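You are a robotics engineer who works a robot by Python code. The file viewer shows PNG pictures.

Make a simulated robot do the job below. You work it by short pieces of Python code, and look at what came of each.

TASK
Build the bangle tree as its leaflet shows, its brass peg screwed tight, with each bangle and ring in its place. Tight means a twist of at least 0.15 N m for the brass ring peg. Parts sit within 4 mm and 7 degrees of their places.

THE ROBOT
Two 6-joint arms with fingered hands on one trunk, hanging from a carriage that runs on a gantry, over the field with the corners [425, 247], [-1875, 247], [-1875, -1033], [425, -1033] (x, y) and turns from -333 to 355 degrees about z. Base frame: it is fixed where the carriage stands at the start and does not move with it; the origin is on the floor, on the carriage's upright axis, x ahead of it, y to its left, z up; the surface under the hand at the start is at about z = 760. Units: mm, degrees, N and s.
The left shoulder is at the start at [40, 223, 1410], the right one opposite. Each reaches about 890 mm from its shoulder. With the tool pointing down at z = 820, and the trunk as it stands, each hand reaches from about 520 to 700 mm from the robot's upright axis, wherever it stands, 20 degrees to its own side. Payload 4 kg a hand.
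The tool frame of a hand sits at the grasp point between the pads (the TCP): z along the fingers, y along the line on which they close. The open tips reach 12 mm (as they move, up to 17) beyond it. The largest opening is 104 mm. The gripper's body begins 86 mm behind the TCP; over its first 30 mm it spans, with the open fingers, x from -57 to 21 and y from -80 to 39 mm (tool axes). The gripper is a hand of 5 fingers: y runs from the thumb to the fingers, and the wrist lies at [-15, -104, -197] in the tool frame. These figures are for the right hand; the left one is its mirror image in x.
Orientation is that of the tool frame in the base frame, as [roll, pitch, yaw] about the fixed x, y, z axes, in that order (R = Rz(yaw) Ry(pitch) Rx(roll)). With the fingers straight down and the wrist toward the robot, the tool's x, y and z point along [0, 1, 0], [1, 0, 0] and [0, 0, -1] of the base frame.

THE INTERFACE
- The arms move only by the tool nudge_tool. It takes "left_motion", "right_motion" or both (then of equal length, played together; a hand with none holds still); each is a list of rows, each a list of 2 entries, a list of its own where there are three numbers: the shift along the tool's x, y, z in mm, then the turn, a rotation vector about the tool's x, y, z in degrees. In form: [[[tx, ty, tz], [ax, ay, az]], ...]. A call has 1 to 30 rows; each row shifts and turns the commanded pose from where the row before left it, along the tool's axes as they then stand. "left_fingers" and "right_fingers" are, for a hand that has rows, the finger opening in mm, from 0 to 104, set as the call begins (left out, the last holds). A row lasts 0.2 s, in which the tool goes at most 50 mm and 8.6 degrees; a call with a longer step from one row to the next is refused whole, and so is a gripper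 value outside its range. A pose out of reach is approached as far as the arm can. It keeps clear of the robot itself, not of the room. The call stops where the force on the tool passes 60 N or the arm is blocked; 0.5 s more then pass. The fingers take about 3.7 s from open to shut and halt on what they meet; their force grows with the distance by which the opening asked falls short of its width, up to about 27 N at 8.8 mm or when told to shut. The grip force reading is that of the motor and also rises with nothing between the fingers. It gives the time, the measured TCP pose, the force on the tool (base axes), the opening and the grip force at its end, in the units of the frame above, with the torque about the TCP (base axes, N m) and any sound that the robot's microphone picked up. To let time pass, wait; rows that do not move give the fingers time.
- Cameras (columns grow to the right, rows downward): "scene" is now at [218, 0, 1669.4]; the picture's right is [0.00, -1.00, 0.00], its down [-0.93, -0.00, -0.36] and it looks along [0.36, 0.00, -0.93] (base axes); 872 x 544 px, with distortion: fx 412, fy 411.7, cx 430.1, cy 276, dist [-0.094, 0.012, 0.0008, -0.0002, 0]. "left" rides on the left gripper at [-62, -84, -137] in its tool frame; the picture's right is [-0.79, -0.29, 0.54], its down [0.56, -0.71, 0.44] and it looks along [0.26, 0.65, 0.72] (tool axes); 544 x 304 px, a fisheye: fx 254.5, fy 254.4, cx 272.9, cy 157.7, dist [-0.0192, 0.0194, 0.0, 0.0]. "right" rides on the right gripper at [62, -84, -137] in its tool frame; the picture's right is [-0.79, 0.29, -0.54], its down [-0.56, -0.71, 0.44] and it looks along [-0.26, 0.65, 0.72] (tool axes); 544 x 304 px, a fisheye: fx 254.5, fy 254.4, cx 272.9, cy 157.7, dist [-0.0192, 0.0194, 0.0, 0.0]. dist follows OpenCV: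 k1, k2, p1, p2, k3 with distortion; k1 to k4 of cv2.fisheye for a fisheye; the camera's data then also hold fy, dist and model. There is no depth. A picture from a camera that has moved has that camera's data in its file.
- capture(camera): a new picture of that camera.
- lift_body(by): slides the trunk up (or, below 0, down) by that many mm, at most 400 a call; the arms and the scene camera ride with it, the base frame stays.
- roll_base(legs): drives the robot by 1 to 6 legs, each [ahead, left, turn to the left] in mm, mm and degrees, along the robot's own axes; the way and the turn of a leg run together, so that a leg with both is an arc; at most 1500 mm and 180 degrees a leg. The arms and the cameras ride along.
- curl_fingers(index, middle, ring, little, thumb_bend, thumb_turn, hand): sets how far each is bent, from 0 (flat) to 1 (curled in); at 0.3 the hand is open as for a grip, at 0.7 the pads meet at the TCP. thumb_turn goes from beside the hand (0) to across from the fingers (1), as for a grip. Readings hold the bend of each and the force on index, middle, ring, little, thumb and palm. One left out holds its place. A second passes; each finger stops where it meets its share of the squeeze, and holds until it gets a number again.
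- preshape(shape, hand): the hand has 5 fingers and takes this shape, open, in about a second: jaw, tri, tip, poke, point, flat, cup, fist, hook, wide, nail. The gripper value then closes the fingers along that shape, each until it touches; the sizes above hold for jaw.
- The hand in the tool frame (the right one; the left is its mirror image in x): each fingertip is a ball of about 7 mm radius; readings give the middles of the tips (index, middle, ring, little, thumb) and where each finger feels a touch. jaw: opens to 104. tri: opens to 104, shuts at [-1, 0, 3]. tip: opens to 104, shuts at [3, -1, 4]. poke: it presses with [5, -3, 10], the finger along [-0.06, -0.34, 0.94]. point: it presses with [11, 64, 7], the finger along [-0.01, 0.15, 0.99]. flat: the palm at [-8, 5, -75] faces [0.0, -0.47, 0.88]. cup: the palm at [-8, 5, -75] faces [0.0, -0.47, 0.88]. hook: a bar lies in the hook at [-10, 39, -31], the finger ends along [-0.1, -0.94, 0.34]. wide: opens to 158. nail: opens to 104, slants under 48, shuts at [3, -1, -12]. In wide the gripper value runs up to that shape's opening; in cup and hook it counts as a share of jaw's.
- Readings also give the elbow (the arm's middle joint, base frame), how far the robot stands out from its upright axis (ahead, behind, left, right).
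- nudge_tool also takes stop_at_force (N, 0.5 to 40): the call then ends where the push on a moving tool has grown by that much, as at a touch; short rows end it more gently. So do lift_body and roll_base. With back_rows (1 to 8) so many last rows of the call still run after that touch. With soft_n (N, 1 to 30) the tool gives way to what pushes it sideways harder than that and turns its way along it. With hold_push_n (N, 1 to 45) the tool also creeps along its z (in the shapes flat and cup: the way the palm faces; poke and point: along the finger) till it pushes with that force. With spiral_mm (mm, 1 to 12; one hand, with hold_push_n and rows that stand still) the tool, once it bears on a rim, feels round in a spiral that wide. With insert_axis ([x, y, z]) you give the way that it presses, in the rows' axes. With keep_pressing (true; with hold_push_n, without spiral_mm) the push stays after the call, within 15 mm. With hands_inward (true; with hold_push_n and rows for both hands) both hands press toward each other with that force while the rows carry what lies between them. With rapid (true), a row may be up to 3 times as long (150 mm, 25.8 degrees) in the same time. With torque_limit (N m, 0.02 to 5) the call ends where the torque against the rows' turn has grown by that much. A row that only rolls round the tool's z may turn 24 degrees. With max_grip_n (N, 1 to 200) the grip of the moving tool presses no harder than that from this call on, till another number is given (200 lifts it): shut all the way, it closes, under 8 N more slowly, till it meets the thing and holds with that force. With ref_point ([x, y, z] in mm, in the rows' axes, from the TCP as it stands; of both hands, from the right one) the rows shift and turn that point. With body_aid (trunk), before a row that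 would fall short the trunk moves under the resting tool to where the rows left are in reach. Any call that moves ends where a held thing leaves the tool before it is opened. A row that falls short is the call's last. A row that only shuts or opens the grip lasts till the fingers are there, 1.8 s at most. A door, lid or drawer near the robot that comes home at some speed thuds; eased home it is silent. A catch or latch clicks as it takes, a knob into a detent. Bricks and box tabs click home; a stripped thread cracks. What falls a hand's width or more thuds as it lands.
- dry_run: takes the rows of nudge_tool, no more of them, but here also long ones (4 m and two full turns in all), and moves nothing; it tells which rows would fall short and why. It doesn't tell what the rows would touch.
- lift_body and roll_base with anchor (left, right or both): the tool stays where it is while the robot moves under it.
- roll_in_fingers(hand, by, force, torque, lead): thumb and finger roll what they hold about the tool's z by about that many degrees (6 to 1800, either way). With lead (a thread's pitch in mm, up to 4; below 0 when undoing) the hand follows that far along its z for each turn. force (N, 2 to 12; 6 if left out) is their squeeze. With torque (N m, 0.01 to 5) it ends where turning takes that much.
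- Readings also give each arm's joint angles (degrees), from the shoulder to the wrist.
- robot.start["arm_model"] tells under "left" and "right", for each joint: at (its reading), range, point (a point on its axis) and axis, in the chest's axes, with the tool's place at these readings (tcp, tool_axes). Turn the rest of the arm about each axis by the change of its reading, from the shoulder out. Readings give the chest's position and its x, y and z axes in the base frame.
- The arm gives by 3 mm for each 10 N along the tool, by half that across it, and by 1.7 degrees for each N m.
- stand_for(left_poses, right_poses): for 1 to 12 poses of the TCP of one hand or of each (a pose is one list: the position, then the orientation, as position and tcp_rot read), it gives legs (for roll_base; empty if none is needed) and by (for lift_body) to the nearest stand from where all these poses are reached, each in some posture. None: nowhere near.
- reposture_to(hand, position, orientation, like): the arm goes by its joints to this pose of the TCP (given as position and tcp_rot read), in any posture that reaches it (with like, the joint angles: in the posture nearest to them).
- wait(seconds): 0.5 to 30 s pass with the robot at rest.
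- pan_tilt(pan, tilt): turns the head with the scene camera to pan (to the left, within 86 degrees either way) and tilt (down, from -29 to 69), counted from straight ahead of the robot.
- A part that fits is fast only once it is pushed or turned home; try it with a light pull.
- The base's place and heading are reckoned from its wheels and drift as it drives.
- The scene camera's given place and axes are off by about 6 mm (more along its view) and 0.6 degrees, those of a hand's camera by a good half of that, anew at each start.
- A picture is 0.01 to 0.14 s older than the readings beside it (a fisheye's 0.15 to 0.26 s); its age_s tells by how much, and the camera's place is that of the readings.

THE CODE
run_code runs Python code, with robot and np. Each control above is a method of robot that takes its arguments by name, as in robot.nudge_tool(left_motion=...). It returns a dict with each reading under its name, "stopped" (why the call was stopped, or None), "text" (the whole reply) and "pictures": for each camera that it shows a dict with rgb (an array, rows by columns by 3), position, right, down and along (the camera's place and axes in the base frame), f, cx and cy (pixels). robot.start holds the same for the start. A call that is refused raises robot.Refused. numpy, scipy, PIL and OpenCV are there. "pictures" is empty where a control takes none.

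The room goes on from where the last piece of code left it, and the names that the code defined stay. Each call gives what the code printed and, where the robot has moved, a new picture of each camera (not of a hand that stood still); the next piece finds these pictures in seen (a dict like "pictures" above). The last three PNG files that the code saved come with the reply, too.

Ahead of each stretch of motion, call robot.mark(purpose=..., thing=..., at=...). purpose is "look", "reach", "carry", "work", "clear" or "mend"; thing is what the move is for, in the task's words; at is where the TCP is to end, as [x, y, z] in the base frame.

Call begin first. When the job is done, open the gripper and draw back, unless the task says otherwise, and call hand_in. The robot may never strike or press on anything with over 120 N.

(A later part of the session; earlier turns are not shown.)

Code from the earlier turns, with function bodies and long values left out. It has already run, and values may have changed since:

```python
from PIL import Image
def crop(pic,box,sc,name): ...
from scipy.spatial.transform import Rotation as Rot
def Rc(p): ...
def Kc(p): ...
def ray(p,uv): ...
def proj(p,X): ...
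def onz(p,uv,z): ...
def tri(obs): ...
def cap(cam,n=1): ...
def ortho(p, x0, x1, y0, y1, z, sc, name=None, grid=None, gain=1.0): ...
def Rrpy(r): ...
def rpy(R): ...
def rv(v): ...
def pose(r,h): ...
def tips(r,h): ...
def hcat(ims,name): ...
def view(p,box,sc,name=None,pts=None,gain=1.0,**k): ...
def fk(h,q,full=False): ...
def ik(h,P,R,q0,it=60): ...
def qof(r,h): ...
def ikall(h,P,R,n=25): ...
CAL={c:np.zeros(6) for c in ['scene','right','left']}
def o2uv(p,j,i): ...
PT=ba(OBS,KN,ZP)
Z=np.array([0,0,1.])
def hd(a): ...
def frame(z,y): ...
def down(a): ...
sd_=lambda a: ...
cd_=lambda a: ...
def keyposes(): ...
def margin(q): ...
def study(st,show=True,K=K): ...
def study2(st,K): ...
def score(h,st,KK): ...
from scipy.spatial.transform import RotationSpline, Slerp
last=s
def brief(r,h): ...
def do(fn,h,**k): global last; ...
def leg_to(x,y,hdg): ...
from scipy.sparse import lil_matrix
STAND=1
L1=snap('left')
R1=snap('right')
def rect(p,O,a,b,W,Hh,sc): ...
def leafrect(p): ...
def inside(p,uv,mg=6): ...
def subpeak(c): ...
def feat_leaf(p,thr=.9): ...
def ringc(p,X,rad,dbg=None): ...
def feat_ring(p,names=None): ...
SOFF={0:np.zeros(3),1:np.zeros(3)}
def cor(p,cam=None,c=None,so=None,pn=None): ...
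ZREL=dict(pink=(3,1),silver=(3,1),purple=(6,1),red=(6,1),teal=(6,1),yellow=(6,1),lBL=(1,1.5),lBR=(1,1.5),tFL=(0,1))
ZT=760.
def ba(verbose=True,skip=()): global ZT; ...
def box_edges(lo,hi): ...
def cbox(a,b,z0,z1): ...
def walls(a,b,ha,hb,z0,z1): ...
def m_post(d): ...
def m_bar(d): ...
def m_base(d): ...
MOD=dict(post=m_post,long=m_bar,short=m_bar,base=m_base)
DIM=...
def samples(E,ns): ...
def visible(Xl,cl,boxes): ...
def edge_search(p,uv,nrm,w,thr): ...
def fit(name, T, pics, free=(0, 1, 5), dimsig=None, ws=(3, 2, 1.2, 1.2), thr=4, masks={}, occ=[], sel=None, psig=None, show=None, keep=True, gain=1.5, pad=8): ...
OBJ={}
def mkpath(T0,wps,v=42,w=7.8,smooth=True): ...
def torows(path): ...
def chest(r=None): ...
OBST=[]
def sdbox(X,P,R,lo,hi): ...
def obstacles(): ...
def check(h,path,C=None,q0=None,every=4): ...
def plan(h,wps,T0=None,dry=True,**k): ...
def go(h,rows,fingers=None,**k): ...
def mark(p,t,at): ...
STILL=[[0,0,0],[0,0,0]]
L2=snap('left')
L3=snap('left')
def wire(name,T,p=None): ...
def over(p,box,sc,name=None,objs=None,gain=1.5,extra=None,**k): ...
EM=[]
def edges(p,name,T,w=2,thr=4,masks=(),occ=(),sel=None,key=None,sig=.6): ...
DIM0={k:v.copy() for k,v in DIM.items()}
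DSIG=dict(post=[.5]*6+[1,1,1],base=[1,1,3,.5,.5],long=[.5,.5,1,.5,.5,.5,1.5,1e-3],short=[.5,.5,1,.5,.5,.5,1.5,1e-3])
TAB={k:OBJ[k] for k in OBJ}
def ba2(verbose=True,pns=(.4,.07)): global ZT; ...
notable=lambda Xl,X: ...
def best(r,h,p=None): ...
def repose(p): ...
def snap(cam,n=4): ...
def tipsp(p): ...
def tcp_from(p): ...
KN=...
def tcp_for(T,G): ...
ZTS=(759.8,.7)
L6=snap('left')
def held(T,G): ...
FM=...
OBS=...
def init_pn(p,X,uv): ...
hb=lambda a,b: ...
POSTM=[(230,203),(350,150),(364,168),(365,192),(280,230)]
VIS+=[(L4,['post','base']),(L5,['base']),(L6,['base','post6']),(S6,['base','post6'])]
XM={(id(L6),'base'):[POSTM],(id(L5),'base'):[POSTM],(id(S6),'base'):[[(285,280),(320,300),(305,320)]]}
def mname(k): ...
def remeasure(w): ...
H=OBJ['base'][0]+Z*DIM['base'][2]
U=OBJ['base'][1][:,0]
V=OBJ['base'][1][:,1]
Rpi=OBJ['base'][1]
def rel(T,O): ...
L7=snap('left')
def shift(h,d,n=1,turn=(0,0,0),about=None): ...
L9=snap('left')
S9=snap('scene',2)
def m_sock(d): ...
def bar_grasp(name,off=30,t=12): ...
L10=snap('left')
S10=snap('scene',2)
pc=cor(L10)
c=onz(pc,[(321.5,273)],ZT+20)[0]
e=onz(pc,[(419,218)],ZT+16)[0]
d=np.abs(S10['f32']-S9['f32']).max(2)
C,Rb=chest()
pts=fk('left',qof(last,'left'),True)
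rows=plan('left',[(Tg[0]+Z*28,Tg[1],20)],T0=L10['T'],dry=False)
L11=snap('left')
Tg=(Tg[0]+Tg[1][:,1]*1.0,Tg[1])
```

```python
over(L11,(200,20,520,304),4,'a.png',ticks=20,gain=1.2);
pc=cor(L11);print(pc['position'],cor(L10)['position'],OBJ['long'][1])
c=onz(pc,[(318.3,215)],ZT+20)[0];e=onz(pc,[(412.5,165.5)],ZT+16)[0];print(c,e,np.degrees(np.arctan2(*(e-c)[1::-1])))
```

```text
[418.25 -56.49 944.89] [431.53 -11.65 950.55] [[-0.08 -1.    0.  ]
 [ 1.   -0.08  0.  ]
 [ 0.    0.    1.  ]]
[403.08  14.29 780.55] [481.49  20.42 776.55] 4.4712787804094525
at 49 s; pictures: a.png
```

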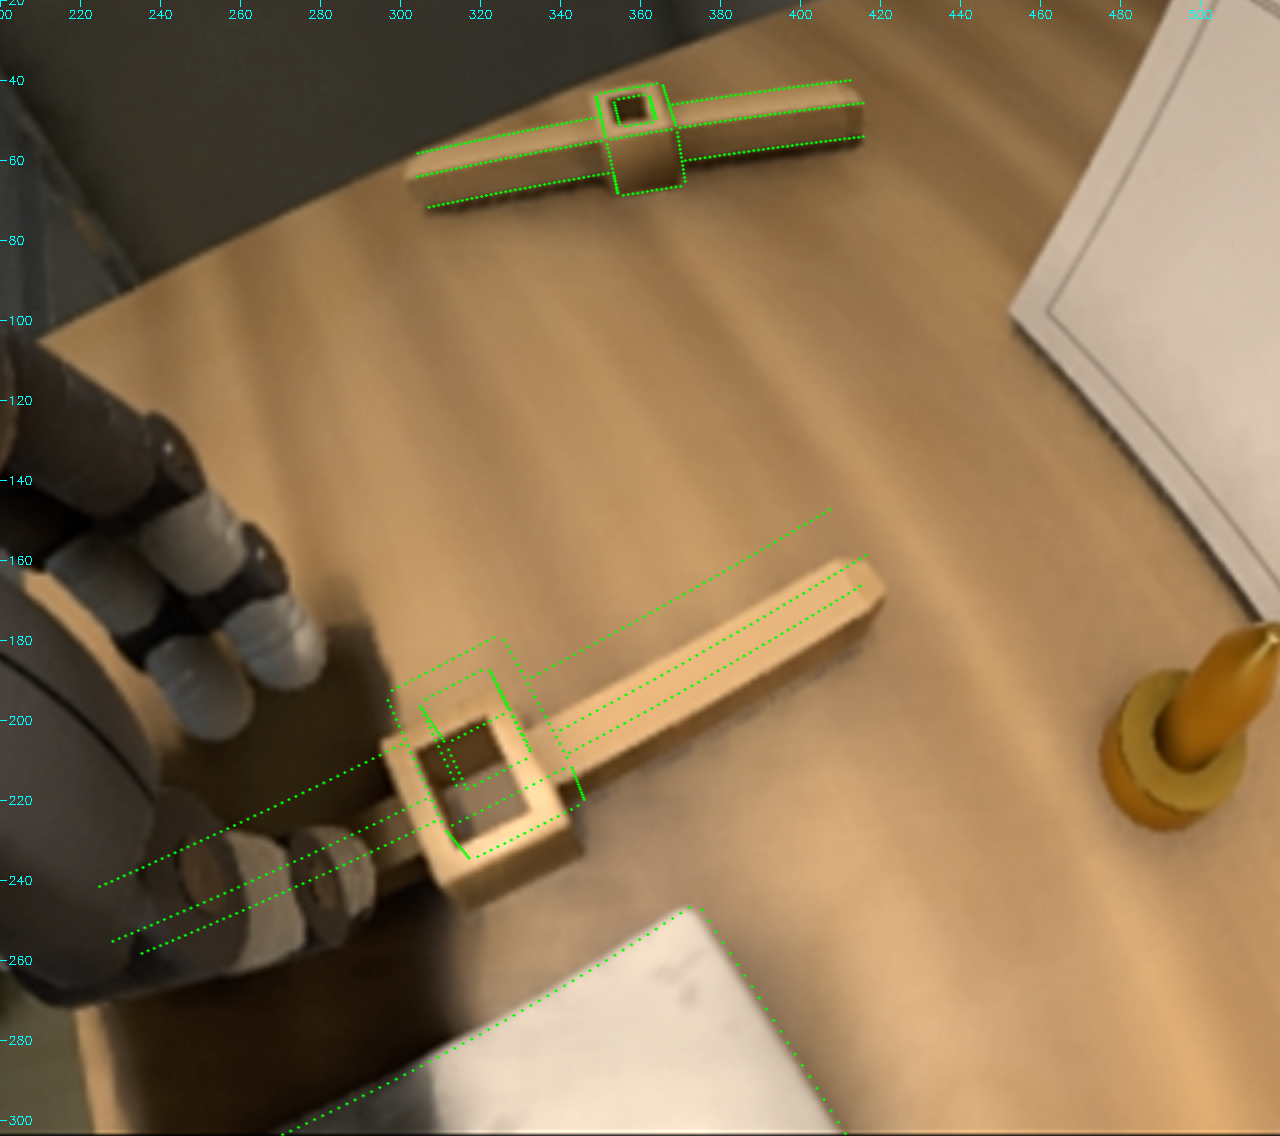

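```python
T11=fit('long',(np.r_[c[:2],ZT],rv([0,0,94.5])),[L11],masks={0:L10['masks']+FM},sel=lambda X,k:X[:,2]>2)
r=do('wait','left',seconds=0.5)
L12=snap('left');L12['masks']=L10['masks']+FM
OBJ['long']=fit('long',T11,[L12],masks={0:L12['masks']},sel=lambda X,k:X[:,2]>2)
over(L12,(200,120,460,304),5,'a.png',ticks=20,gain=1.2);print(L12['T'][0])
```

```text
long P [402.57  13.85 760.55] rpy [ 0.    0.   94.46] dims [ 29.72  24.26  20.5   19.88  14.37  12.25  11.47 164.  ] n [206] med 0.15 sd [0.04 0.04 0.06]
t 49.2 stop: None | P [376.4, 20.3, 802.4] rot [-179.9, 11.9, -175.7] F [0.4, -0.1, -0.5] M [0.04, -0.01, -0.01] open 24.5 gf 0.1 ff [0.0, 0.1, 0.1, 0.0, 0.1, 0.0] q [-0.8, -5.1, 0.0, 86.5, -43.6, -87.3, 113.0] chest [-86.8, -240.6, 1350.4]
   extra {'left_mean force': [0.04, 0.19, -0.09], 'right_mean force': [0.11, 0.03, 0.46]}
long P [402.56  14.74 760.55] rpy [ 0.   0.  94.4] dims [ 29.72  24.26  20.5   19.88  14.37  12.25  11.47 164.  ] n [208] med 0.12 sd [0.04 0.04 0.06]
[375.71  20.54 802.4 ]
at 49 s; pictures: scene, a.png
```

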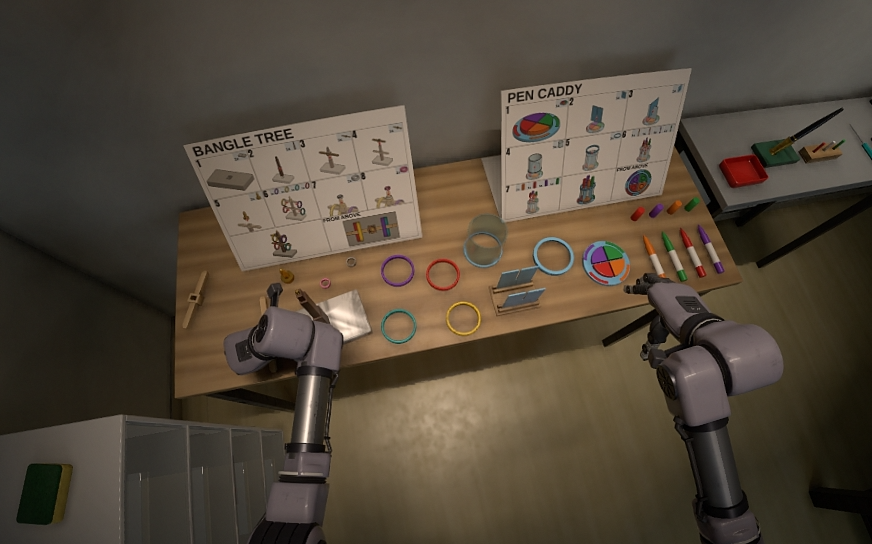

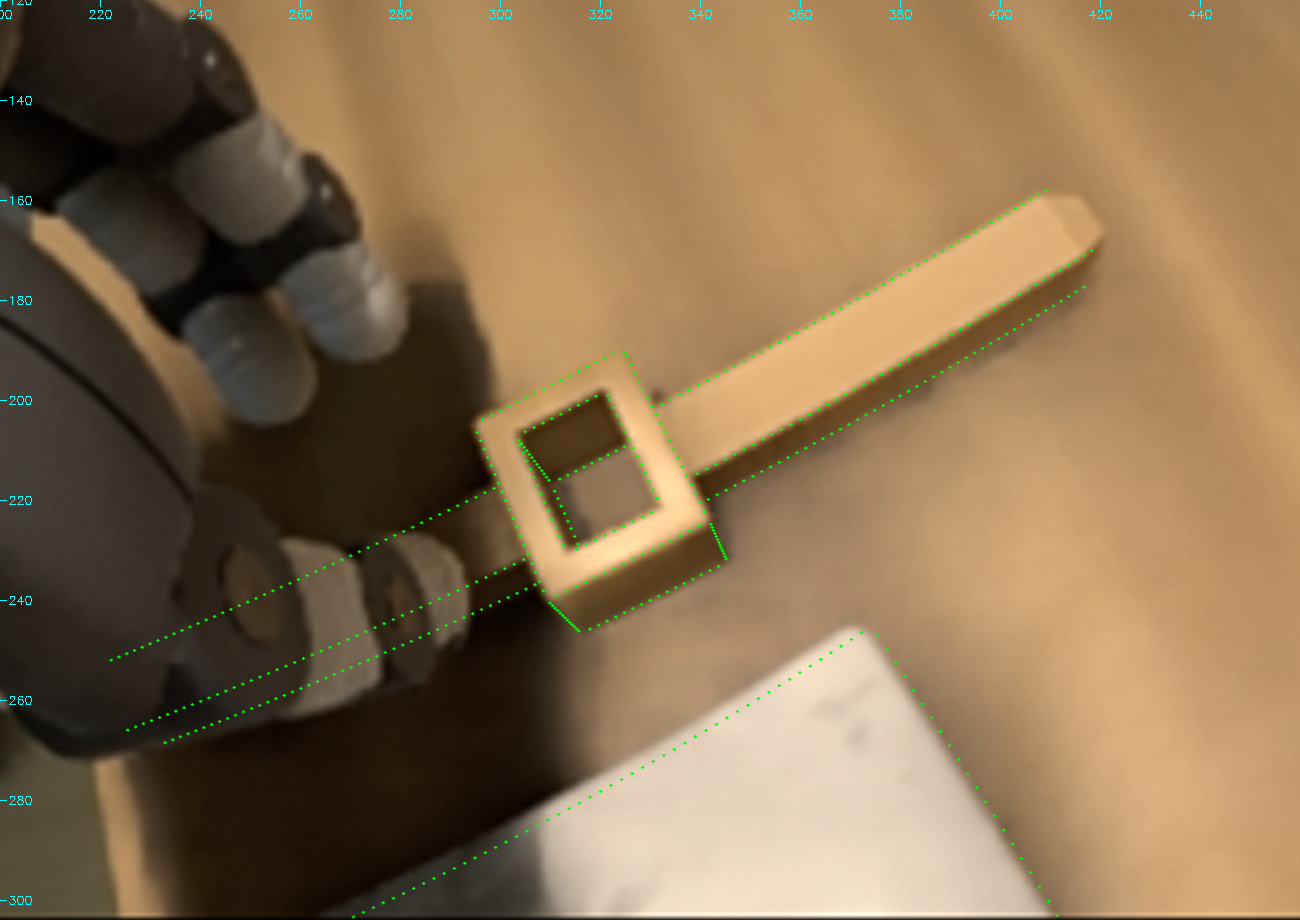

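```python
Tg=bar_grasp('long');Tg=(Tg[0]+Tg[1][:,1]*2.5,Tg[1])
rows=torows(mkpath(L12['T'],[(Tg[0]+Z*19,Tg[1]),Tg],v=5))
mark('reach','long bar',Tg[0])
r=go('left',rows,stop_at_force=4);print(Tg[0],best(r,'left')[0])
if not r['stopped']:
    r=go('left',[STILL]*2,0);print(r['left_fingertips'])
L13=snap('left');L13['masks']=FM
over(L13,(200,80,460,264),5,'a.png',ticks=20,gain=1.2);
```

```text
t 51.4 stop: None | P [373.3, 14.6, 774.4] rot [-179.9, 11.9, -175.7] F [0.1, -0.1, 0.8] M [0.02, 0.01, -0.01] open 24.5 gf 0.0 ff [0.0, 0.5, 0.0, 0.0, 0.0, 0.0] q [-0.9, -5.5, 0.0, 81.3, -44.4, -83.6, 116.7] chest [-86.8, -240.6, 1350.4]
   extra {'left_touch': [None, [13.5, 18.1, 11.7], None, None, None], "left joints allow a turn about the tool's z of": [270.0, -60.0]}
[372.46  14.93 774.35] [372.98  15.41 774.77]
t 53.1 stop: None | P [373.2, 14.5, 774.5] rot [-179.9, 11.9, -175.7] F [0.2, 0.4, 0.2] M [0.02, 0.01, -0.01] open 5.9 gf 26.9 ff [12.6, 12.9, 0.0, 0.1, 25.5, 0.0] q [-0.9, -5.5, 0.0, 81.3, -44.4, -83.6, 116.7] chest [-86.8, -240.6, 1350.4]
   extra {'left_mean force': [-0.23, 0.15, 0.21], 'left_touch': [[-7.3, 7.3, 2.9], [10.9, 5.9, 4.0], None, None, [1.1, -4.8, 1.9]], 'right_mean force': [0.0, -0.02, 0.0], "left joints allow a turn about the tool's z of": [270.0, -60.0]}
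[[-5.6, 11.4, 3.8], [10.4, 9.8, 4.4], [26.1, -7.0, -61.8], [42.0, -10.6, -67.8], [0.6, -9.6, 3.3]]
at 53 s; pictures: scene, left, a.png
```

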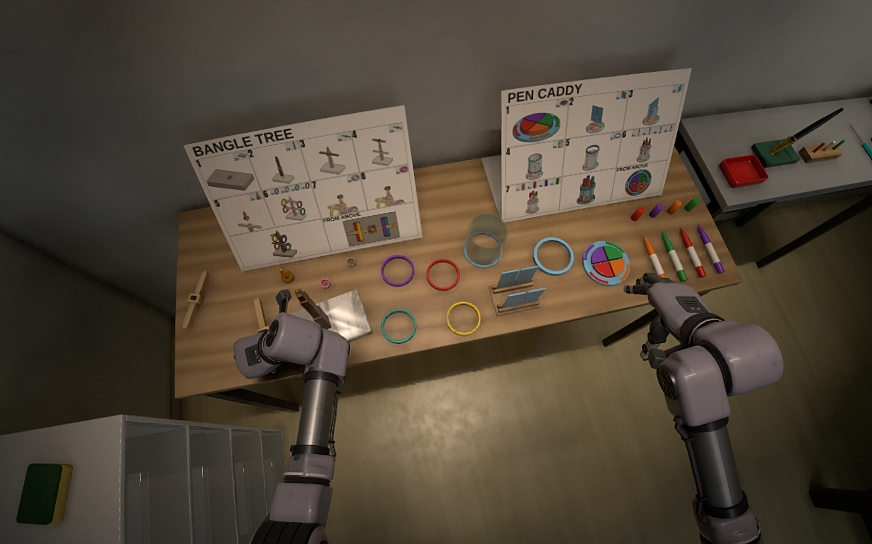

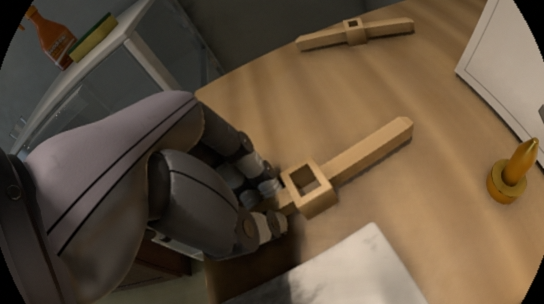

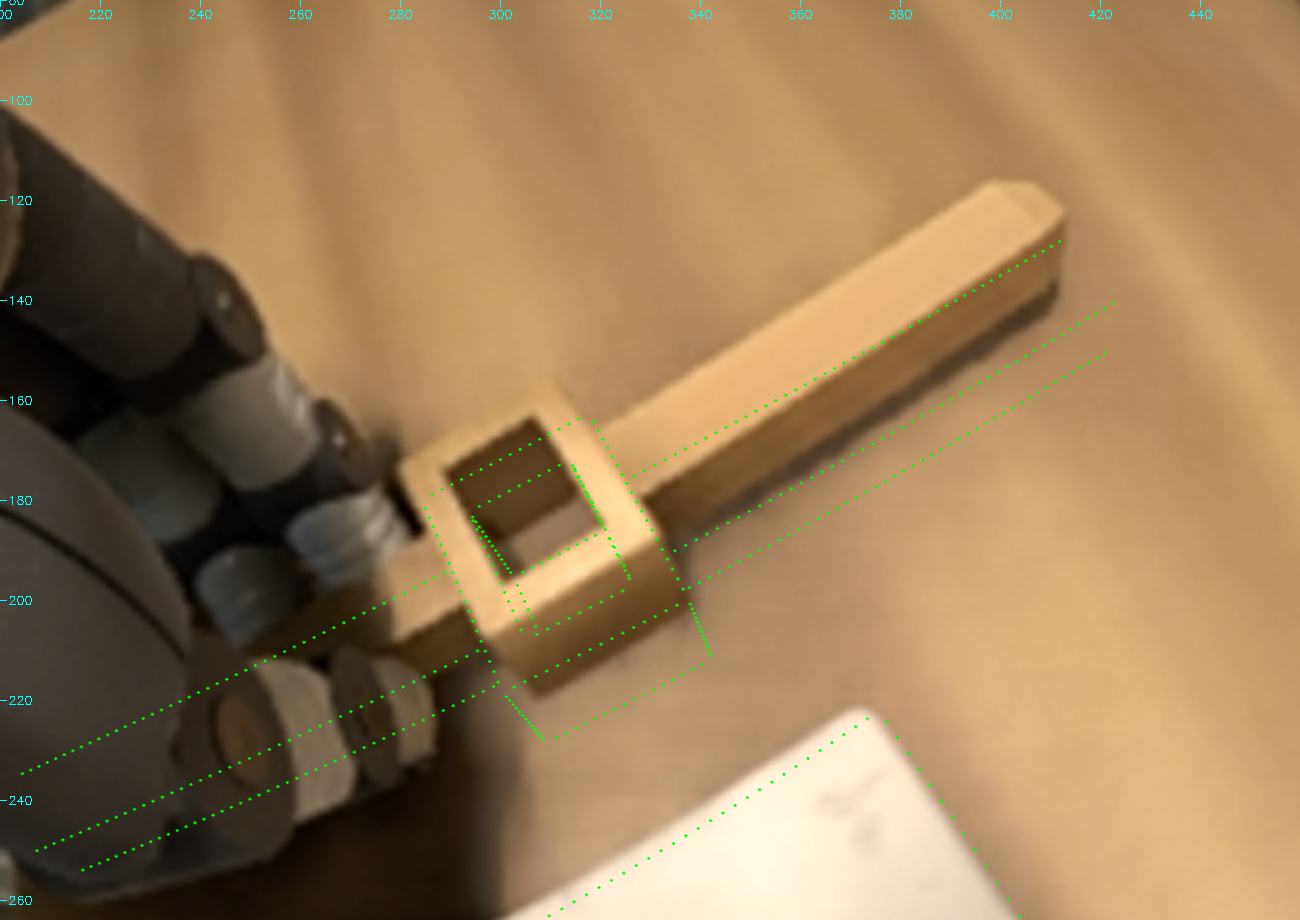

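```python
import re
def patch_ba():
    global ba2
    code=ba2.__code__
PNS={}
_src='''
def ba3(verbose=True):
    global _PICS
    pics=[]
    for q in [o[0] for o in OBS+KN]+[e['p'] for e in EM]:
        if not any(q is a for a in pics): pics.append(q)
    class Pns(list):
        pass
    return pics
'''
class PerPic:
    # lets ba2's ([pns[0]]*3+[pns[1]]*3)*len(pics) stay, by scaling afterwards
    pass
def ba4(verbose=True):
    global ZT
    from collections import Counter
    from scipy.optimize._numdiff import approx_derivative,group_columns
    cnt=Counter(o[1] for o in OBS);names=sorted(n for n in cnt if cnt[n]>1);ni={n:i for i,n in enumerate(names)}
    cams=['scene','right','left'];pics=[]
    for q in [o[0] for o in OBS+KN]+[e['p'] for e in EM]:
        if not any(q is a for a in pics): pics.append(q)
    sts=[k for k in SOFF if k!=STAND];keys=sorted({e['key'] for e in EM});dn=sorted({e['name'] for e in EM})
    grp=[[o for o in OBS if o[0] is p and o[1] in ni] for p in pics];kg=[[o for o in KN if o[0] is p] for p in pics];eg=[[e for e in EM if e['p'] is p] for p in pics]
    gi=[np.array([ni[o[1]] for o in g],int) for g in grp];gu=[np.array([o[2] for o in g]).reshape(-1,2) for g in grp];gs=[np.array([o[3] for o in g])[:,None] for g in grp]
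    X0=[PT[n] if n in PT else tri([(cor(o[0]),o[2]) for o in OBS if o[1]==n])[0] for n in names]
    sig=np.array([6,6,8,.6,.6,.6]+[3.5,3.5,5,.35,.35,.35]*2);o1=18;o2=o1+3*len(sts);o3=o2+6*len(pics);ok_=o3+1;od=ok_+6*len(keys);do_={};o4=od
    psg=np.ravel([[2.5]*3+[.4]*3 if p.get('lag') else [.5]*3+[.08]*3 for p in pics])
    for n in dn: do_[n]=(o4,o4+len(DIM[n]));o4+=len(DIM[n])
    x=np.r_[np.concatenate([CAL[c] for c in cams]),np.ravel([SOFF[k] for k in sts]),np.ravel([p.get('pn',np.zeros(6)) for p in pics]),ZT,np.zeros(6*len(keys)),np.concatenate([DIM[n] for n in dn]),np.ravel(X0)]
    def T_(x,k):
        j=ok_+6*keys.index(k);return TAB[k][0]+x[j:j+3],rv(x[j+3:j+6])@TAB[k][1]
    zn=[n for n in ZREL if n in ni]
    def res(x,pat=False):
        X=x[o4:].reshape(-1,3);r=[];dep=[];ch={}
        for k,p in enumerate(pics):
            ci=cams.index(p['cam'])*6;si=o1+3*sts.index(p['stand']) if p['stand'] in sts else None
            so=x[si:si+3] if si else np.zeros(3);pn=x[o2+6*k:o2+6*k+6];pc=cor(p,c=x[ci:ci+6],so=so,pn=pn)
            base=list(range(ci,ci+6))+list(range(o2+6*k,o2+6*k+6))+(list(range(si,si+3)) if si else [])
            if len(gi[k]):
                r.append(((proj(pc,X[gi[k]])-gu[k])/gs[k]).ravel())
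                if pat:
                    for i in gi[k]: dep+=[base+[o4+3*i,o4+3*i+1,o4+3*i+2]]*2
            for e in eg[k]:
                ck=(e['key'],tuple(e['ns']));a,b=do_[e['name']]
                if ck not in ch:
                    P,R=T_(x,e['key']);ch[ck]=P+samples(MOD[e['name']](x[a:b])[0],e['ns'])[0]@R.T
                r.append(((proj(pc,ch[ck][e['i']])-e['uv'])*e['n']).sum(1)*e['w']);e['res']=r[-1]/e['w'];j=ok_+6*keys.index(e['key'])
                if pat: dep+=[base+list(range(j,j+6))+list(range(a,b))]*len(e['i'])
            if kg[k]:
                pc=cor(p,c=x[ci:ci+6],so=np.zeros(3),pn=pn if p['cam']=='scene' else np.zeros(6))
                for o in kg[k]:
                    r.append((proj(pc,o[1])[0]-o[2])/o[3]);dep+=[base]*2
        r.append([(X[ni[n],2]-x[o3]-ZREL[n][0])/ZREL[n][1] for n in zn]);dep+=[[o3,o4+3*ni[n]+2] for n in zn]
        r.append(x[:o3]/np.r_[sig,[5,5,.5]*len(sts),psg]);dep+=[[i] for i in range(o3)]
        r.append([(x[o3]-ZTS[0])/ZTS[1]]);dep+=[[o3]]
        for k in keys:
            P,R=T_(x,k);j=ok_+6*keys.index(k)
            if k in MOD or k in FLAT:
                up=-R[:,0] if k=='post' else R[:,2];r.append([(P[2]-x[o3]-(12 if k=='post' else 0))/.1,up[0]/3e-4,up[1]/3e-4]);dep+=[[o3]+list(range(j,j+6))]*3
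            r.append(x[j:j+6]/10);dep+=[[i] for i in range(j,j+6)]
        for n in dn:
            a,b=do_[n];r.append((x[a:b]-DIM0[n])/DSIG[n]);dep+=[[i] for i in range(a,b)]
        return dep if pat else np.concatenate(r)
    dep=res(x,True);Sp=lil_matrix((len(dep),len(x)),dtype=int)
    for i,d in enumerate(dep): Sp[i,d]=1
    Sp=Sp.tocsr();gc=group_columns(Sp)
    for it in range(10):
        f=res(x);J=approx_derivative(res,x,method='2-point',abs_step=1e-4,f0=f,sparsity=(Sp,gc)).toarray();w=1/(1+(f/2)**2) if it>1 else 1/np.sqrt(1+(f/2)**2)
        A=J.T@(J*w[:,None]);dx=-np.linalg.solve(A+1e-6*np.eye(len(x)),J.T@(w*f));x+=dx
        if it>3 and np.abs(dx).max()<.03: break
    f=res(x);sd=np.sqrt(np.diag(np.linalg.inv(A)))
    for i,c in enumerate(cams): CAL[c]=x[6*i:6*i+6]
    for i,k in enumerate(sts): SOFF[k]=x[o1+3*i:o1+3*i+3]
    for k,p in enumerate(pics): p['pn']=x[o2+6*k:o2+6*k+6]
    ZT=x[o3];new={k:T_(x,k) for k in keys};TAB.update(new)
    for n in dn: DIM[n]=x[do_[n][0]:do_[n][1]].copy()
    for n,i in ni.items(): PT[n]=x[o4+3*i:o4+3*i+3]
    if verbose:
        for i,c in enumerate(cams): print(c,CAL[c],sd[6*i:6*i+6])
        print('SOFF',SOFF,'table',round(ZT,2),round(sd[o3],2))
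        for k,p in list(enumerate(pics))[-verbose if verbose>1 else 0:]:
            print(' pic',p['cam'],p['r']['time_s'],len(gi[k]),np.median(np.linalg.norm(proj(cor(p),x[o4:].reshape(-1,3)[gi[k]])-gu[k],axis=1)).round(2) if len(gi[k]) else '',p['pn'],[(e['key'],len(e['i']),float(np.median(np.abs(e['res'])).round(2))) for e in eg[k]])
        for k in keys: print(k,TAB[k][0],rpy(TAB[k][1]),sd[ok_+6*keys.index(k):][:6])
        print(DIM);print({n:np.round(PT[n],1).tolist() for n in names if n[0]!='f'})
FLAT={'long12'}
for p in (L1,R1,L2,L3,L6,L7,L10,L11): p['lag']=True
pc=cor(L13);c=onz(pc,[(305,180)],ZT+20)[0];e=onz(pc,[(403,122)],ZT+16)[0]
TAB['long13']=fit('long',(np.r_[c[:2],ZT],rv([0,0,90+np.degrees(np.arctan2(*(e-c)[1::-1]))])),[L13],masks={0:FM},sel=lambda X,k:X[:,2]>2)
TAB['long12']=OBJ['long']
for nm,p in dict(L9=L9,L12=L12,L13=L13,S10=S10).items():
    a=feat_leaf(p);b=feat_ring(p);print(nm,len(a),[o[1] for o in b]);OBS+=a+b
OBS+=[(L11,'lBL',(452.3,98.5),.7),(L1,'lBL',(361.5,265.7),1)]
VIS+=[(L9,['base']),(L10,['short']),(L11,['base','short','long12']),(L12,['base','short','long12']),(L13,['base','short','long13'])];XM[(id(L9),'base')]=[POSTM]
L11['masks']=L12['masks'];ZTS=(760.1,.4)
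for w in (3.5,2.5,1.3):
    remeasure(w);ba4(w<2)
over(L13,(200,10,520,264),4,'a.png',dict(base=TAB['base'],short=TAB['short'],long=TAB['long13']),ticks=20,gain=1.2);
```

```text
long P [401.44  22.64 760.55] rpy [ 0.    0.   98.86] dims [ 29.72  24.26  20.5   19.88  14.37  12.25  11.47 164.  ] n [204] med 0.3 sd [0.04 0.06 0.08]
L9 5 []
L12 0 []
L13 0 []
S10 40 ['pink', 'silver', 'purple', 'red', 'teal', 'yellow']
scene [-2.73 -9.21 -3.    0.23 -0.3  -0.13] [1.12 1.74 1.29 0.11 0.08 0.08]
right [-0.74  1.42 -6.63 -0.51 -0.45  0.25] [0.94 0.92 1.03 0.14 0.12 0.11]
left [ 5.11 -0.96  5.08 -0.71  0.    0.39] [0.32 0.31 0.37 0.07 0.07 0.07]
SOFF {0: array([ 0.86, -0.56, -0.11]), 1: array([0., 0., 0.])} table 760.51 0.33
 pic scene 0.0 50 0.06 [ 0.09 -0.02 -0.09  0.03 -0.01 -0.03] [('post', 41, 0.68), ('base', 42, 0.17), ('long', 45, 0.21), ('short', 35, 0.12)]
 pic right 0.0 33 0.07 [-0.24  0.02 -0.02 -0.01 -0.04  0.  ] [('post', 82, 0.1), ('base', 92, 0.19), ('long', 56, 0.07)]
 pic left 0.0 1 0.31 [-0.02 -0.11 -0.01  0.01 -0.   -0.01] [('short', 107, 0.09)]
 pic scene 2.2 45 0.07 [-0.02  0.    0.15  0.01  0.01  0.  ] [('post', 93, 0.21), ('base', 64, 0.19), ('long', 37, 0.12), ('short', 101, 0.19)]
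 pic left 2.2 28 0.08 [-1.44 -0.86 -0.05 -0.05 -0.18  0.34] [('post', 19, 0.55), ('base', 34, 0.24)]
 pic right 2.2 3 0.25 [-1.03 -0.07 -3.31 -0.28 -0.07  0.27] []
 pic left 6.3 11 0.05 [-1.63  0.56 -0.08  0.02  0.09  0.1 ] [('post', 90, 0.18), ('base', 55, 0.22), ('long', 32, 0.09)]
 pic left 7.6 12 0.05 [ 0.49  0.28  0.36 -0.08  0.11 -0.05] [('post', 82, 0.13), ('base', 66, 0.21), ('long', 45, 0.12)]
 pic scene 7.6 46 0.04 [-0.08  0.01  0.04 -0.02 -0.    0.01] [('base', 64, 0.14)]
 pic left 9.7 13 0.05 [-0.09  0.1   0.43  0.02 -0.04  0.07] [('post', 89, 0.17), ('base', 82, 0.22)]
 pic left 13.7 14 0.07 [ 0.48  0.26 -0.4  -0.05  0.04 -0.01] [('base', 51, 0.15)]
 pic left 17.8 8 0.14 [-1.09 -1.73  0.47 -0.18  0.34 -0.19] [('base', 107, 0.35), ('post6', 60, 0.18)]
 pic scene 17.8 46 0.04 [ 0.01 -0.02 -0.04 -0.01 -0.    0.01] [('base', 28, 0.06), ('post6', 44, 0.14)]
 pic left 38.4 5 0.09 [ 0.26 -0.63  0.26  0.01  0.04  0.05] [('base', 65, 0.28)]
 pic scene 47.3 46 0.04 [-0.02 -0.01 -0.07 -0.01 -0.    0.01] []
 pic left 48.7 1 0.2 [-0.   -0.39  1.33  0.05  0.   -0.  ] [('base', 19, 0.27), ('short', 141, 0.13), ('long12', 123, 0.18)]
 pic left 47.3 0  [ 0.25  0.24 -0.87 -0.03  0.04 -0.07] [('short', 138, 0.1)]
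 pic left 49.2 0  [ 0.06 -0.08  0.08  0.01 -0.   -0.03] [('base', 19, 0.31), ('short', 140, 0.1), ('long12', 126, 0.14)]
 pic left 53.1 0  [-0.09 -0.06 -0.31  0.03 -0.02 -0.06] [('base', 24, 0.17), ('short', 134, 0.11), ('long13', 130, 0.15)]
base [ 395.01 -113.74  760.54] [-0.    0.    9.73] [0.29 0.3  0.34 0.02 0.02 0.09]
long [424.92  69.95 760.47] [ 0.    0.   91.54] [0.38 0.31 0.34 0.02 0.02 0.15]
long12 [403.29  13.98 760.52] [ 0.  -0.  94.3] [0.31 0.3  0.34 0.02 0.02 0.13]
long13 [402.64  19.85 761.93] [-1.14  3.65 98.24] [0.41 0.56 0.92 0.59 0.77 0.47]
post [324.75  19.46 772.55] [60.81 90.   58.45] [0.33 0.32 0.33 0.02 0.02 0.09]
post6 [ 393.72 -113.7   798.11] [-0.56  0.31  8.88] [1.28 0.7  0.52 0.25 0.46 0.68]
short [512.93 172.43 760.49] [-0.   -0.   69.28] [0.45 0.46 0.34 0.02 0.02 0.15]
{'post': array([ 24.82,  17.76,  19.09,  13.56,  13.8 ,   9.7 ,  99.64, 189.79, 211.95]), 'long': array([ 29.91,  24.12,  20.88,  20.11,  14.28,  12.21,  11.74, 164.  ]), 'short': array([ 24.7 ,  19.76,  21.28,  14.24,  10.15,  12.32,  11.99, 134.  ]), 'base': array([ 98.55, 169.02,  26.55,  25.37,  18.52]), 'sock': array([ 98.66, 168.85,  26.11,  25.47,  18.5 ,   2.77])}
{'lBL': [563.5, 67.7, 763.6], 'lBR': [562.7, -353.1, 762.3], 'lTR': [713.9, -353.6, 1023.1], 'pink': [494.4, -118.8, 763.2], 'purple': [491.3, -281.9, 766.5], 'red': [460.5, -378.5, 766.3], 'silver': [534.1, -182.3, 767.3], 'tFL': [758.9, 223.8, 760.3], 'teal': [364.7, -262.0, 766.7], 'yellow': [351.6, -398.3, 765.9]}
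at 53 s; pictures: a.png
```

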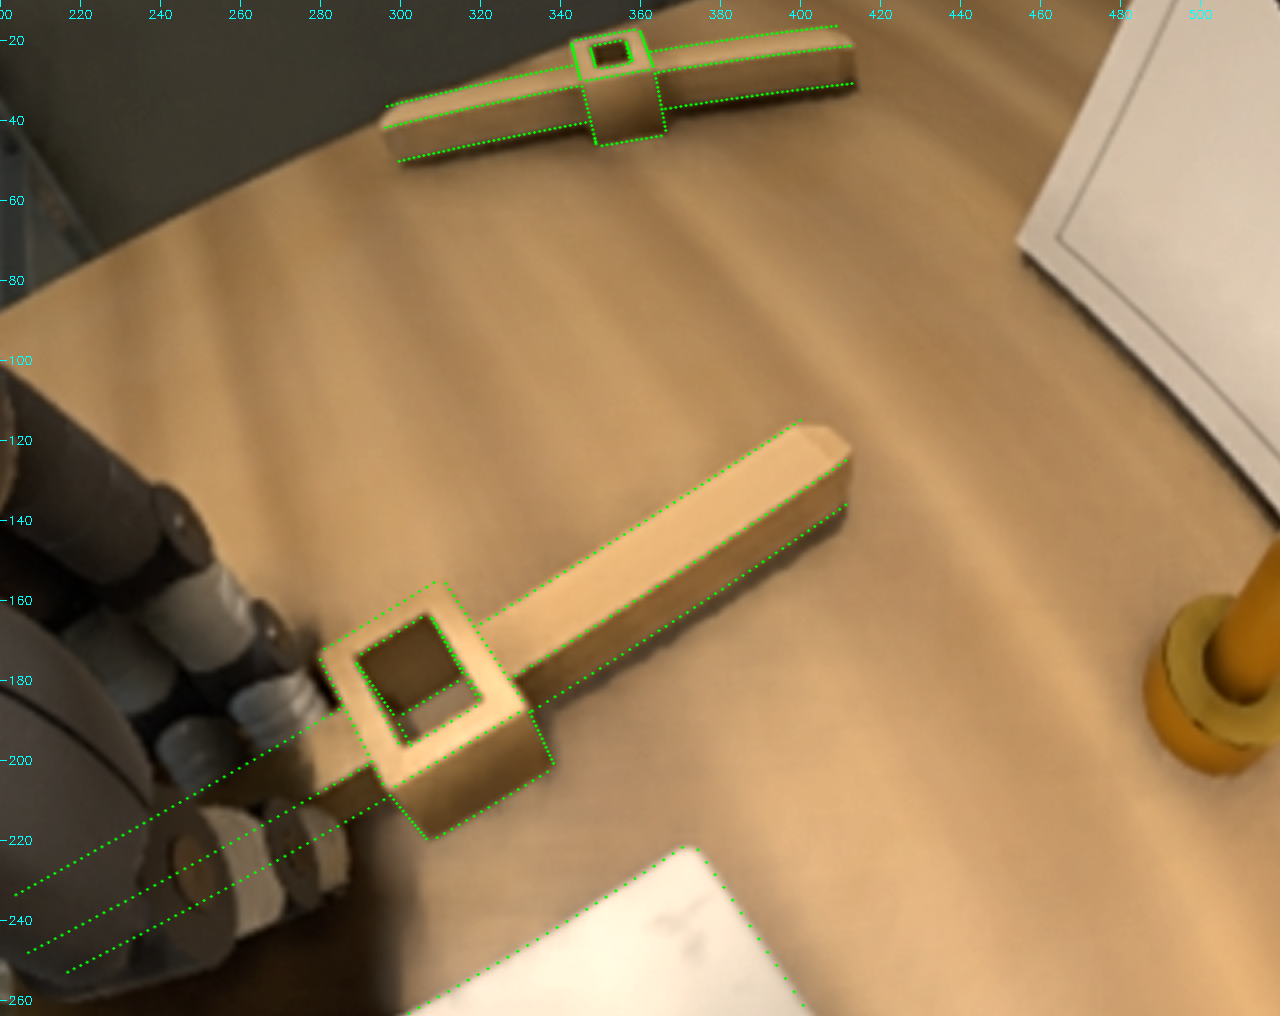

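```python
def sync():
    global H,U,V,Rpi
    OBJ['base']=TAB['base'];H=OBJ['base'][0]+Z*DIM['base'][2];Rpi=rv([0,0,rpy(OBJ['base'][1])[2]]);U=Rpi[:,0];V=Rpi[:,1]
sync();OBJ['short']=TAB['short'];OBJ['post']=(OBJ['base'][0]+Z*5,Rpi);OBST[:]=[('post',*OBJ['post'],*cbox(20,15,0,221))]
T13=tcp_from(L13);Gl=rel(T13,TAB['long13'])
Tt=tcp_for((OBJ['post'][0]+Z*227,Rpi),Gl)
mid=lambda A,B,f:Slerp([0,1],Rot.from_matrix([A,B]))(f).as_matrix()
wps=[(T13[0]+Z*10,T13[1],10),(T13[0]+[0,8,45],T13[1],25),(np.array([375,40,960]),mid(T13[1],Tt[1],.7)),(Tt[0]+V*95+Z*14,mid(T13[1],Tt[1],.95)),(Tt[0]+V*20+Z*8,Tt[1],30),(Tt[0],Tt[1],12)]
path=mkpath(T13,wps);rows=plan('left',wps,T0=T13)
print(min(sdbox(wire('long',held(T,Gl)),*OBST[0][1:]).min() for T in path[:-5]))
mark('carry','long bar',Tt[0])
r=go('left',rows+[STILL]*2)
L14=snap('left');S14=snap('scene',2);L14['masks']=FM;print(Tt[0],L14['T'][0])
ob=dict(base=OBJ['base'],post=OBJ['post'],long=held(L14['T'],Gl))
over(L14,(220,90,460,304),5,'a.png',ob,ticks=20,gain=1.3);over(S14,(240,230,390,370),7,'b.png',ob,gain=1.3);
```

```text
rows 20
   0 [372.  15. 775.] [ -1.  -6.  81. -45. -84. 117.] err 0.0 dq 0
   4 [372.  24. 828.] [ -3.  -5.  93. -44. -88. 106.] err 0.0 dq 6
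   8 [374.  33. 897.] [-10.   0. 114. -33. -81.  75.] err 0.0 dq 8
   12 [375.  34. 967.] [-15.  18. 131.  -7. -82.  54.] err 0.0 dq 7
   16 [ 380.  -31. 1017.] [ -6.  11. 138.   3. -91.  30.] err 0.0 dq 10
   20 [ 389.  -84. 1006.] [ -1.  -7. 133.  -9. -90.  15.] err 0.0 dq 1
  clear {'table': (0, 0, 15), 'leaf': (179, 0, 14), 'wall': (340, 20, 12), 'base': (-5, 0, 17), 'post': (3, 0, 2)}
  dry: every row is in reach
left fingertips at the last pose, as now bent (base frame): [[402.0, -90.0, 1004.0], [399.0, -74.0, 1001.0], [376.0, -49.0, 1061.0], [371.0, -33.0, 1063.0], [380.0, -86.0, 1002.0]]
16.336790176617612
t 57.6 stop: None | P [388.8, -84.8, 1005.9] rot [176.6, 10.7, 95.4] F [-0.4, -0.4, 0.0] M [0.01, -0.04, -0.01] open 5.8 gf 27.4 ff [12.3, 13.1, 0.0, 0.1, 25.4, 0.1] q [-0.9, -7.4, 0.0, 133.0, -8.8, -90.1, 14.9] chest [-86.8, -240.5, 1350.4]
   extra {'left_mean force': [0.4, -0.16, -0.16], 'left_touch': [[-6.8, 6.7, 3.4], [10.1, 5.7, 3.3], None, None, [1.9, -5.4, 2.9]], 'right_mean force': [0.3, -0.2, 0.02], "left joints allow a turn about the tool's z of": [130.0, 0.0]}
[ 388.92  -83.88 1006.01] [ 388.73  -83.99 1006.  ]
at 58 s; pictures: scene, left, a.png, b.png
```

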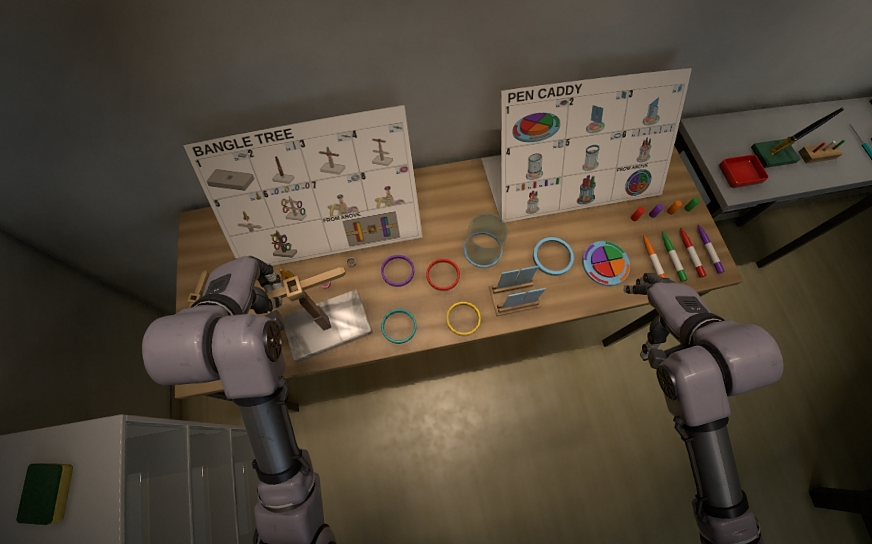

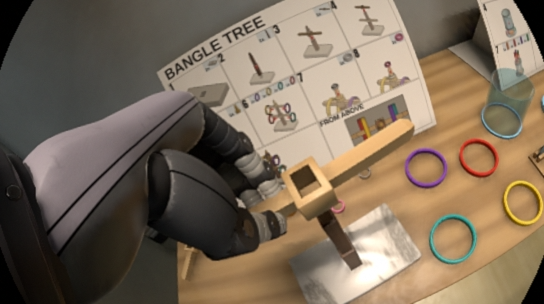

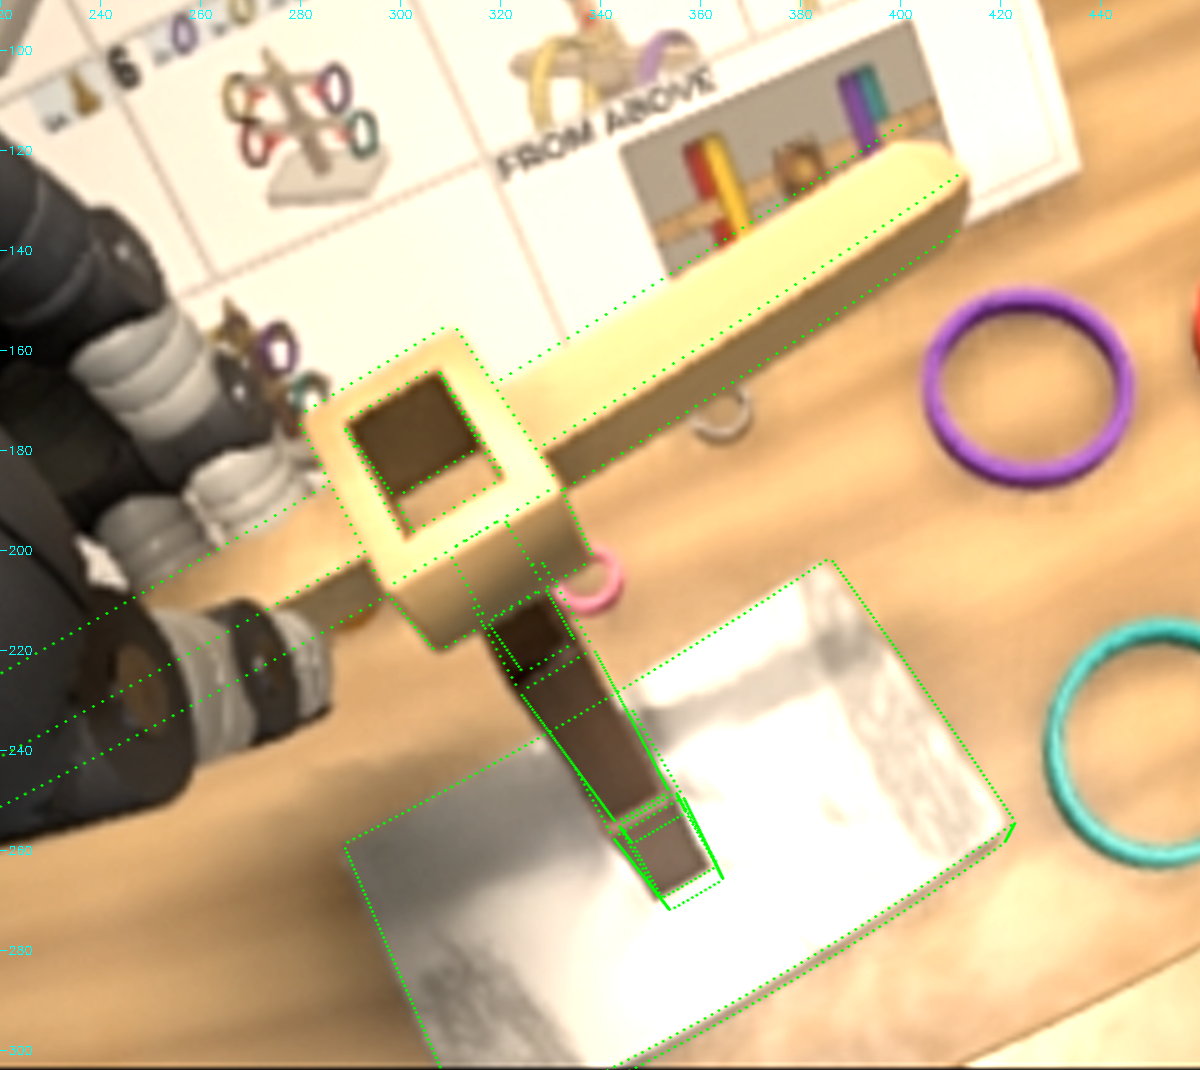

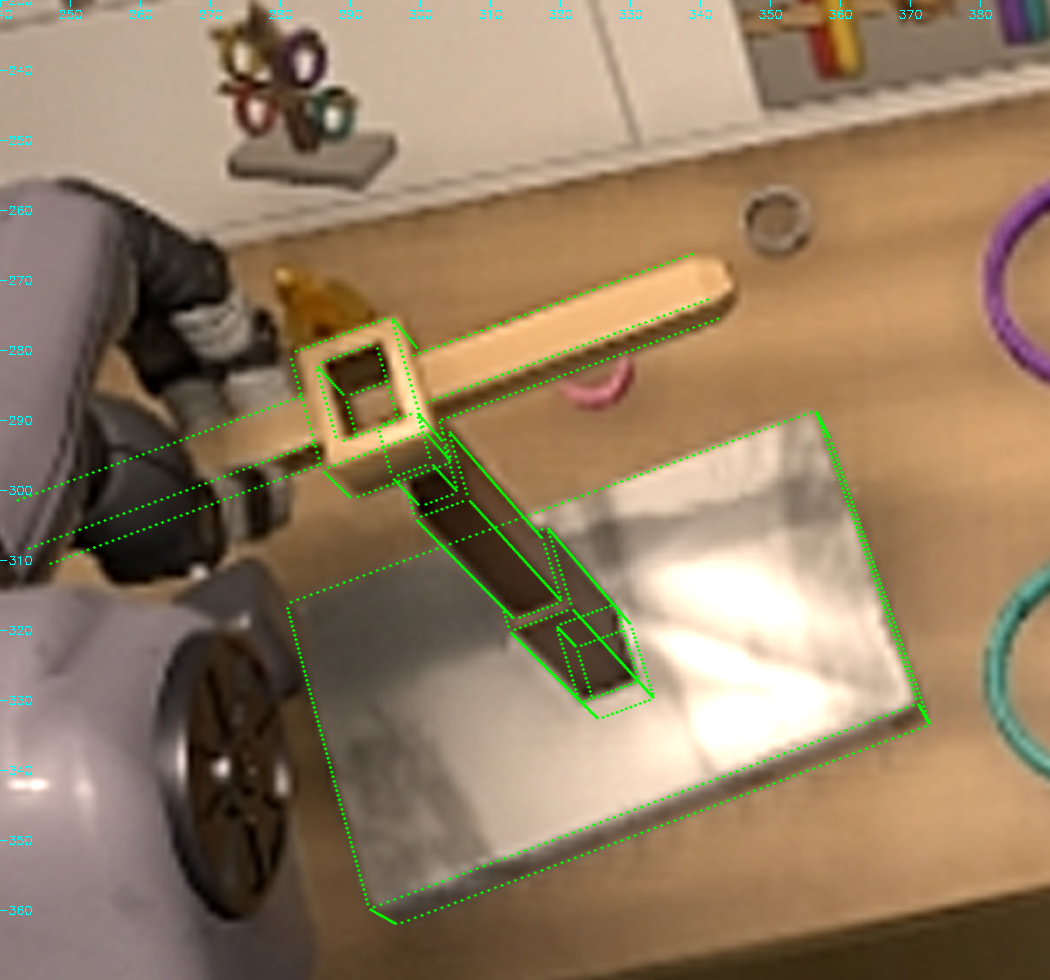

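```python
for nm,p in dict(L14=L14,S14=S14).items():
    a=feat_leaf(p);b=feat_ring(p,['purple','red','teal','yellow']);print(nm,len(a),[o[1] for o in b]);OBS+=a+b
S14['masks']=[[(140,250),(260,255),(281,278),(282,310),(286,325),(284,400),(140,400)]];S10['masks']=[[(200,300),(282,312),(313,325),(313,380),(200,380)]]
TAB['post10']=OBJ['post'];TAB['long14']=held(L14['T'],Gl)
OCC={(id(L14),'post10'):['long14','base'],(id(S14),'post10'):['long14','base'],(id(S10),'post10'):['base']}
for p in (L14,S14,S10): OCC[(id(p),'base')]=['post10']
VIS+=[(L14,['base','post10','long14']),(S14,['base','post10','long14']),(S10,['base','post10'])]
def remeasure(w):
    EM.clear()
    for p,ns in VIS:
        for n in ns:
            oc=OCC.get((id(p),n),[])
            sel=(lambda Xl,X:(X[:,2]>ZT+1.5)&(np.abs(Xl[:,:2]).max(1)>20)) if mname(n)=='base' and p['r']['time_s']>20 else notable
            EM.extend(edges(p,mname(n),TAB[n],w,sel=sel,sig=1. if p['cam']=='scene' else .7,key=n,masks=XM.get((id(p),n),[]),occ=[(mname(k),TAB[k]) for k in oc]))
for w in (2.5,2,1.3):
    remeasure(w);ba4(4 if w<2 else False)
sync();T14=tcp_from(L14);Gl=rel(T14,TAB['long14']);OBJ['post']=TAB['post10']
g=rel(TAB['post10'],TAB['long14']);print('bar in post frame',g[0],rpy(g[1]))
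print((np.array([[-6.8,7,3.2],[10.5,5.8,3.6],[1.5,-5.1,2.4]])-Gl[0])@Gl[1])
ob=dict(post=OBJ['post'],long=TAB['long14'])
hcat([over(L14,(270,140,370,280),7,None,ob,gain=1.3),over(S14,(270,260,340,340),10,None,ob,gain=1.3)],'a.png')
```

```text
L14 32 ['purple', 'red', 'teal']
S14 40 ['purple', 'red', 'teal', 'yellow']
scene [-2.86 -7.51 -2.75  0.35 -0.32 -0.18] [0.96 1.16 1.11 0.08 0.07 0.07]
right [-1.05  1.53 -6.63 -0.42 -0.4   0.24] [0.91 0.9  0.97 0.13 0.12 0.11]
left [ 5.53 -1.38  4.93 -0.79 -0.08  0.41] [0.3  0.29 0.37 0.06 0.06 0.06]
SOFF {0: array([ 0.58, -0.21, -0.11]), 1: array([0., 0., 0.])} table 760.61 0.34
 pic scene 57.6 44 0.04 [ 0.11  0.02 -0.02  0.   -0.01  0.01] [('base', 40, 0.22), ('post10', 69, 0.06), ('long14', 102, 0.13)]
 pic left 47.3 0  [ 0.04  0.14 -0.68 -0.02  0.02 -0.11] [('short', 137, 0.09)]
 pic left 49.2 0  [-0.2  -0.16  0.08  0.02 -0.02 -0.04] [('base', 19, 0.3), ('short', 138, 0.1), ('long12', 127, 0.15)]
 pic left 53.1 0  [-0.4  -0.09 -0.34  0.04 -0.03 -0.07] [('base', 24, 0.2), ('short', 136, 0.12), ('long13', 133, 0.18)]
base [ 395.1  -113.35  760.64] [-0.    0.    9.79] [0.28 0.27 0.35 0.02 0.02 0.08]
long [424.74  70.22 760.56] [ 0.    0.   91.59] [0.37 0.31 0.35 0.02 0.02 0.15]
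long12 [403.3   14.16 760.62] [-0.   -0.   94.36] [0.3  0.29 0.35 0.02 0.02 0.13]
long13 [402.57  20.12 761.93] [-0.99  3.53 98.39] [0.4  0.54 0.9  0.57 0.73 0.44]
long14 [ 394.96 -115.17  991.7 ] [ 0.74 -0.33  9.67] [0.55 0.39 0.86 0.65 0.52 0.43]
post [324.72  19.67 772.67] [ 9.61 90.    7.3 ] [0.32 0.31 0.34 0.02 0.02 0.09]
post10 [ 395.54 -113.28  762.98] [ 0.12  0.3  10.42] [0.79 0.49 2.02 0.14 0.34 1.04]
post6 [ 393.85 -113.39  798.08] [-0.6   0.14  9.  ] [1.26 0.68 0.52 0.24 0.45 0.68]
short [512.74 172.76 760.59] [ 0.   0.  69.3] [0.45 0.45 0.35 0.02 0.02 0.15]
{'post': array([ 24.82,  17.73,  19.11,  13.58,  13.82,   9.66,  99.58, 189.88, 212.04]), 'long': array([ 29.99,  24.09,  21.09,  20.11,  14.26,  12.19,  11.67, 164.  ]), 'short': array([ 24.66,  19.82,  21.24,  14.23,  10.16,  12.32,  11.98, 134.  ]), 'base': array([ 98.61, 168.69,  26.45,  25.38,  18.55]), 'sock': array([ 98.66, 168.85,  26.11,  25.47,  18.5 ,   2.77])}
{'lBL': [563.5, 68.1, 763.7], 'lBR': [563.1, -352.6, 762.4], 'lTR': [713.7, -352.8, 1023.7], 'pink': [494.5, -118.3, 763.3], 'purple': [491.5, -281.5, 766.9], 'red': [460.8, -378.0, 766.6], 'silver': [534.2, -181.8, 767.6], 'tFL': [758.6, 224.4, 760.4], 'teal': [364.9, -261.7, 767.1], 'yellow': [352.0, -397.9, 765.9]}
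bar in post frame [ -2.12  -1.26 228.72] [ 0.62 -0.63 -0.75]
[[ 5.84 23.   12.24]
 [ 5.95 39.91  8.36]
 [-5.63 32.07 10.74]]
at 58 s; pictures: a.png
```

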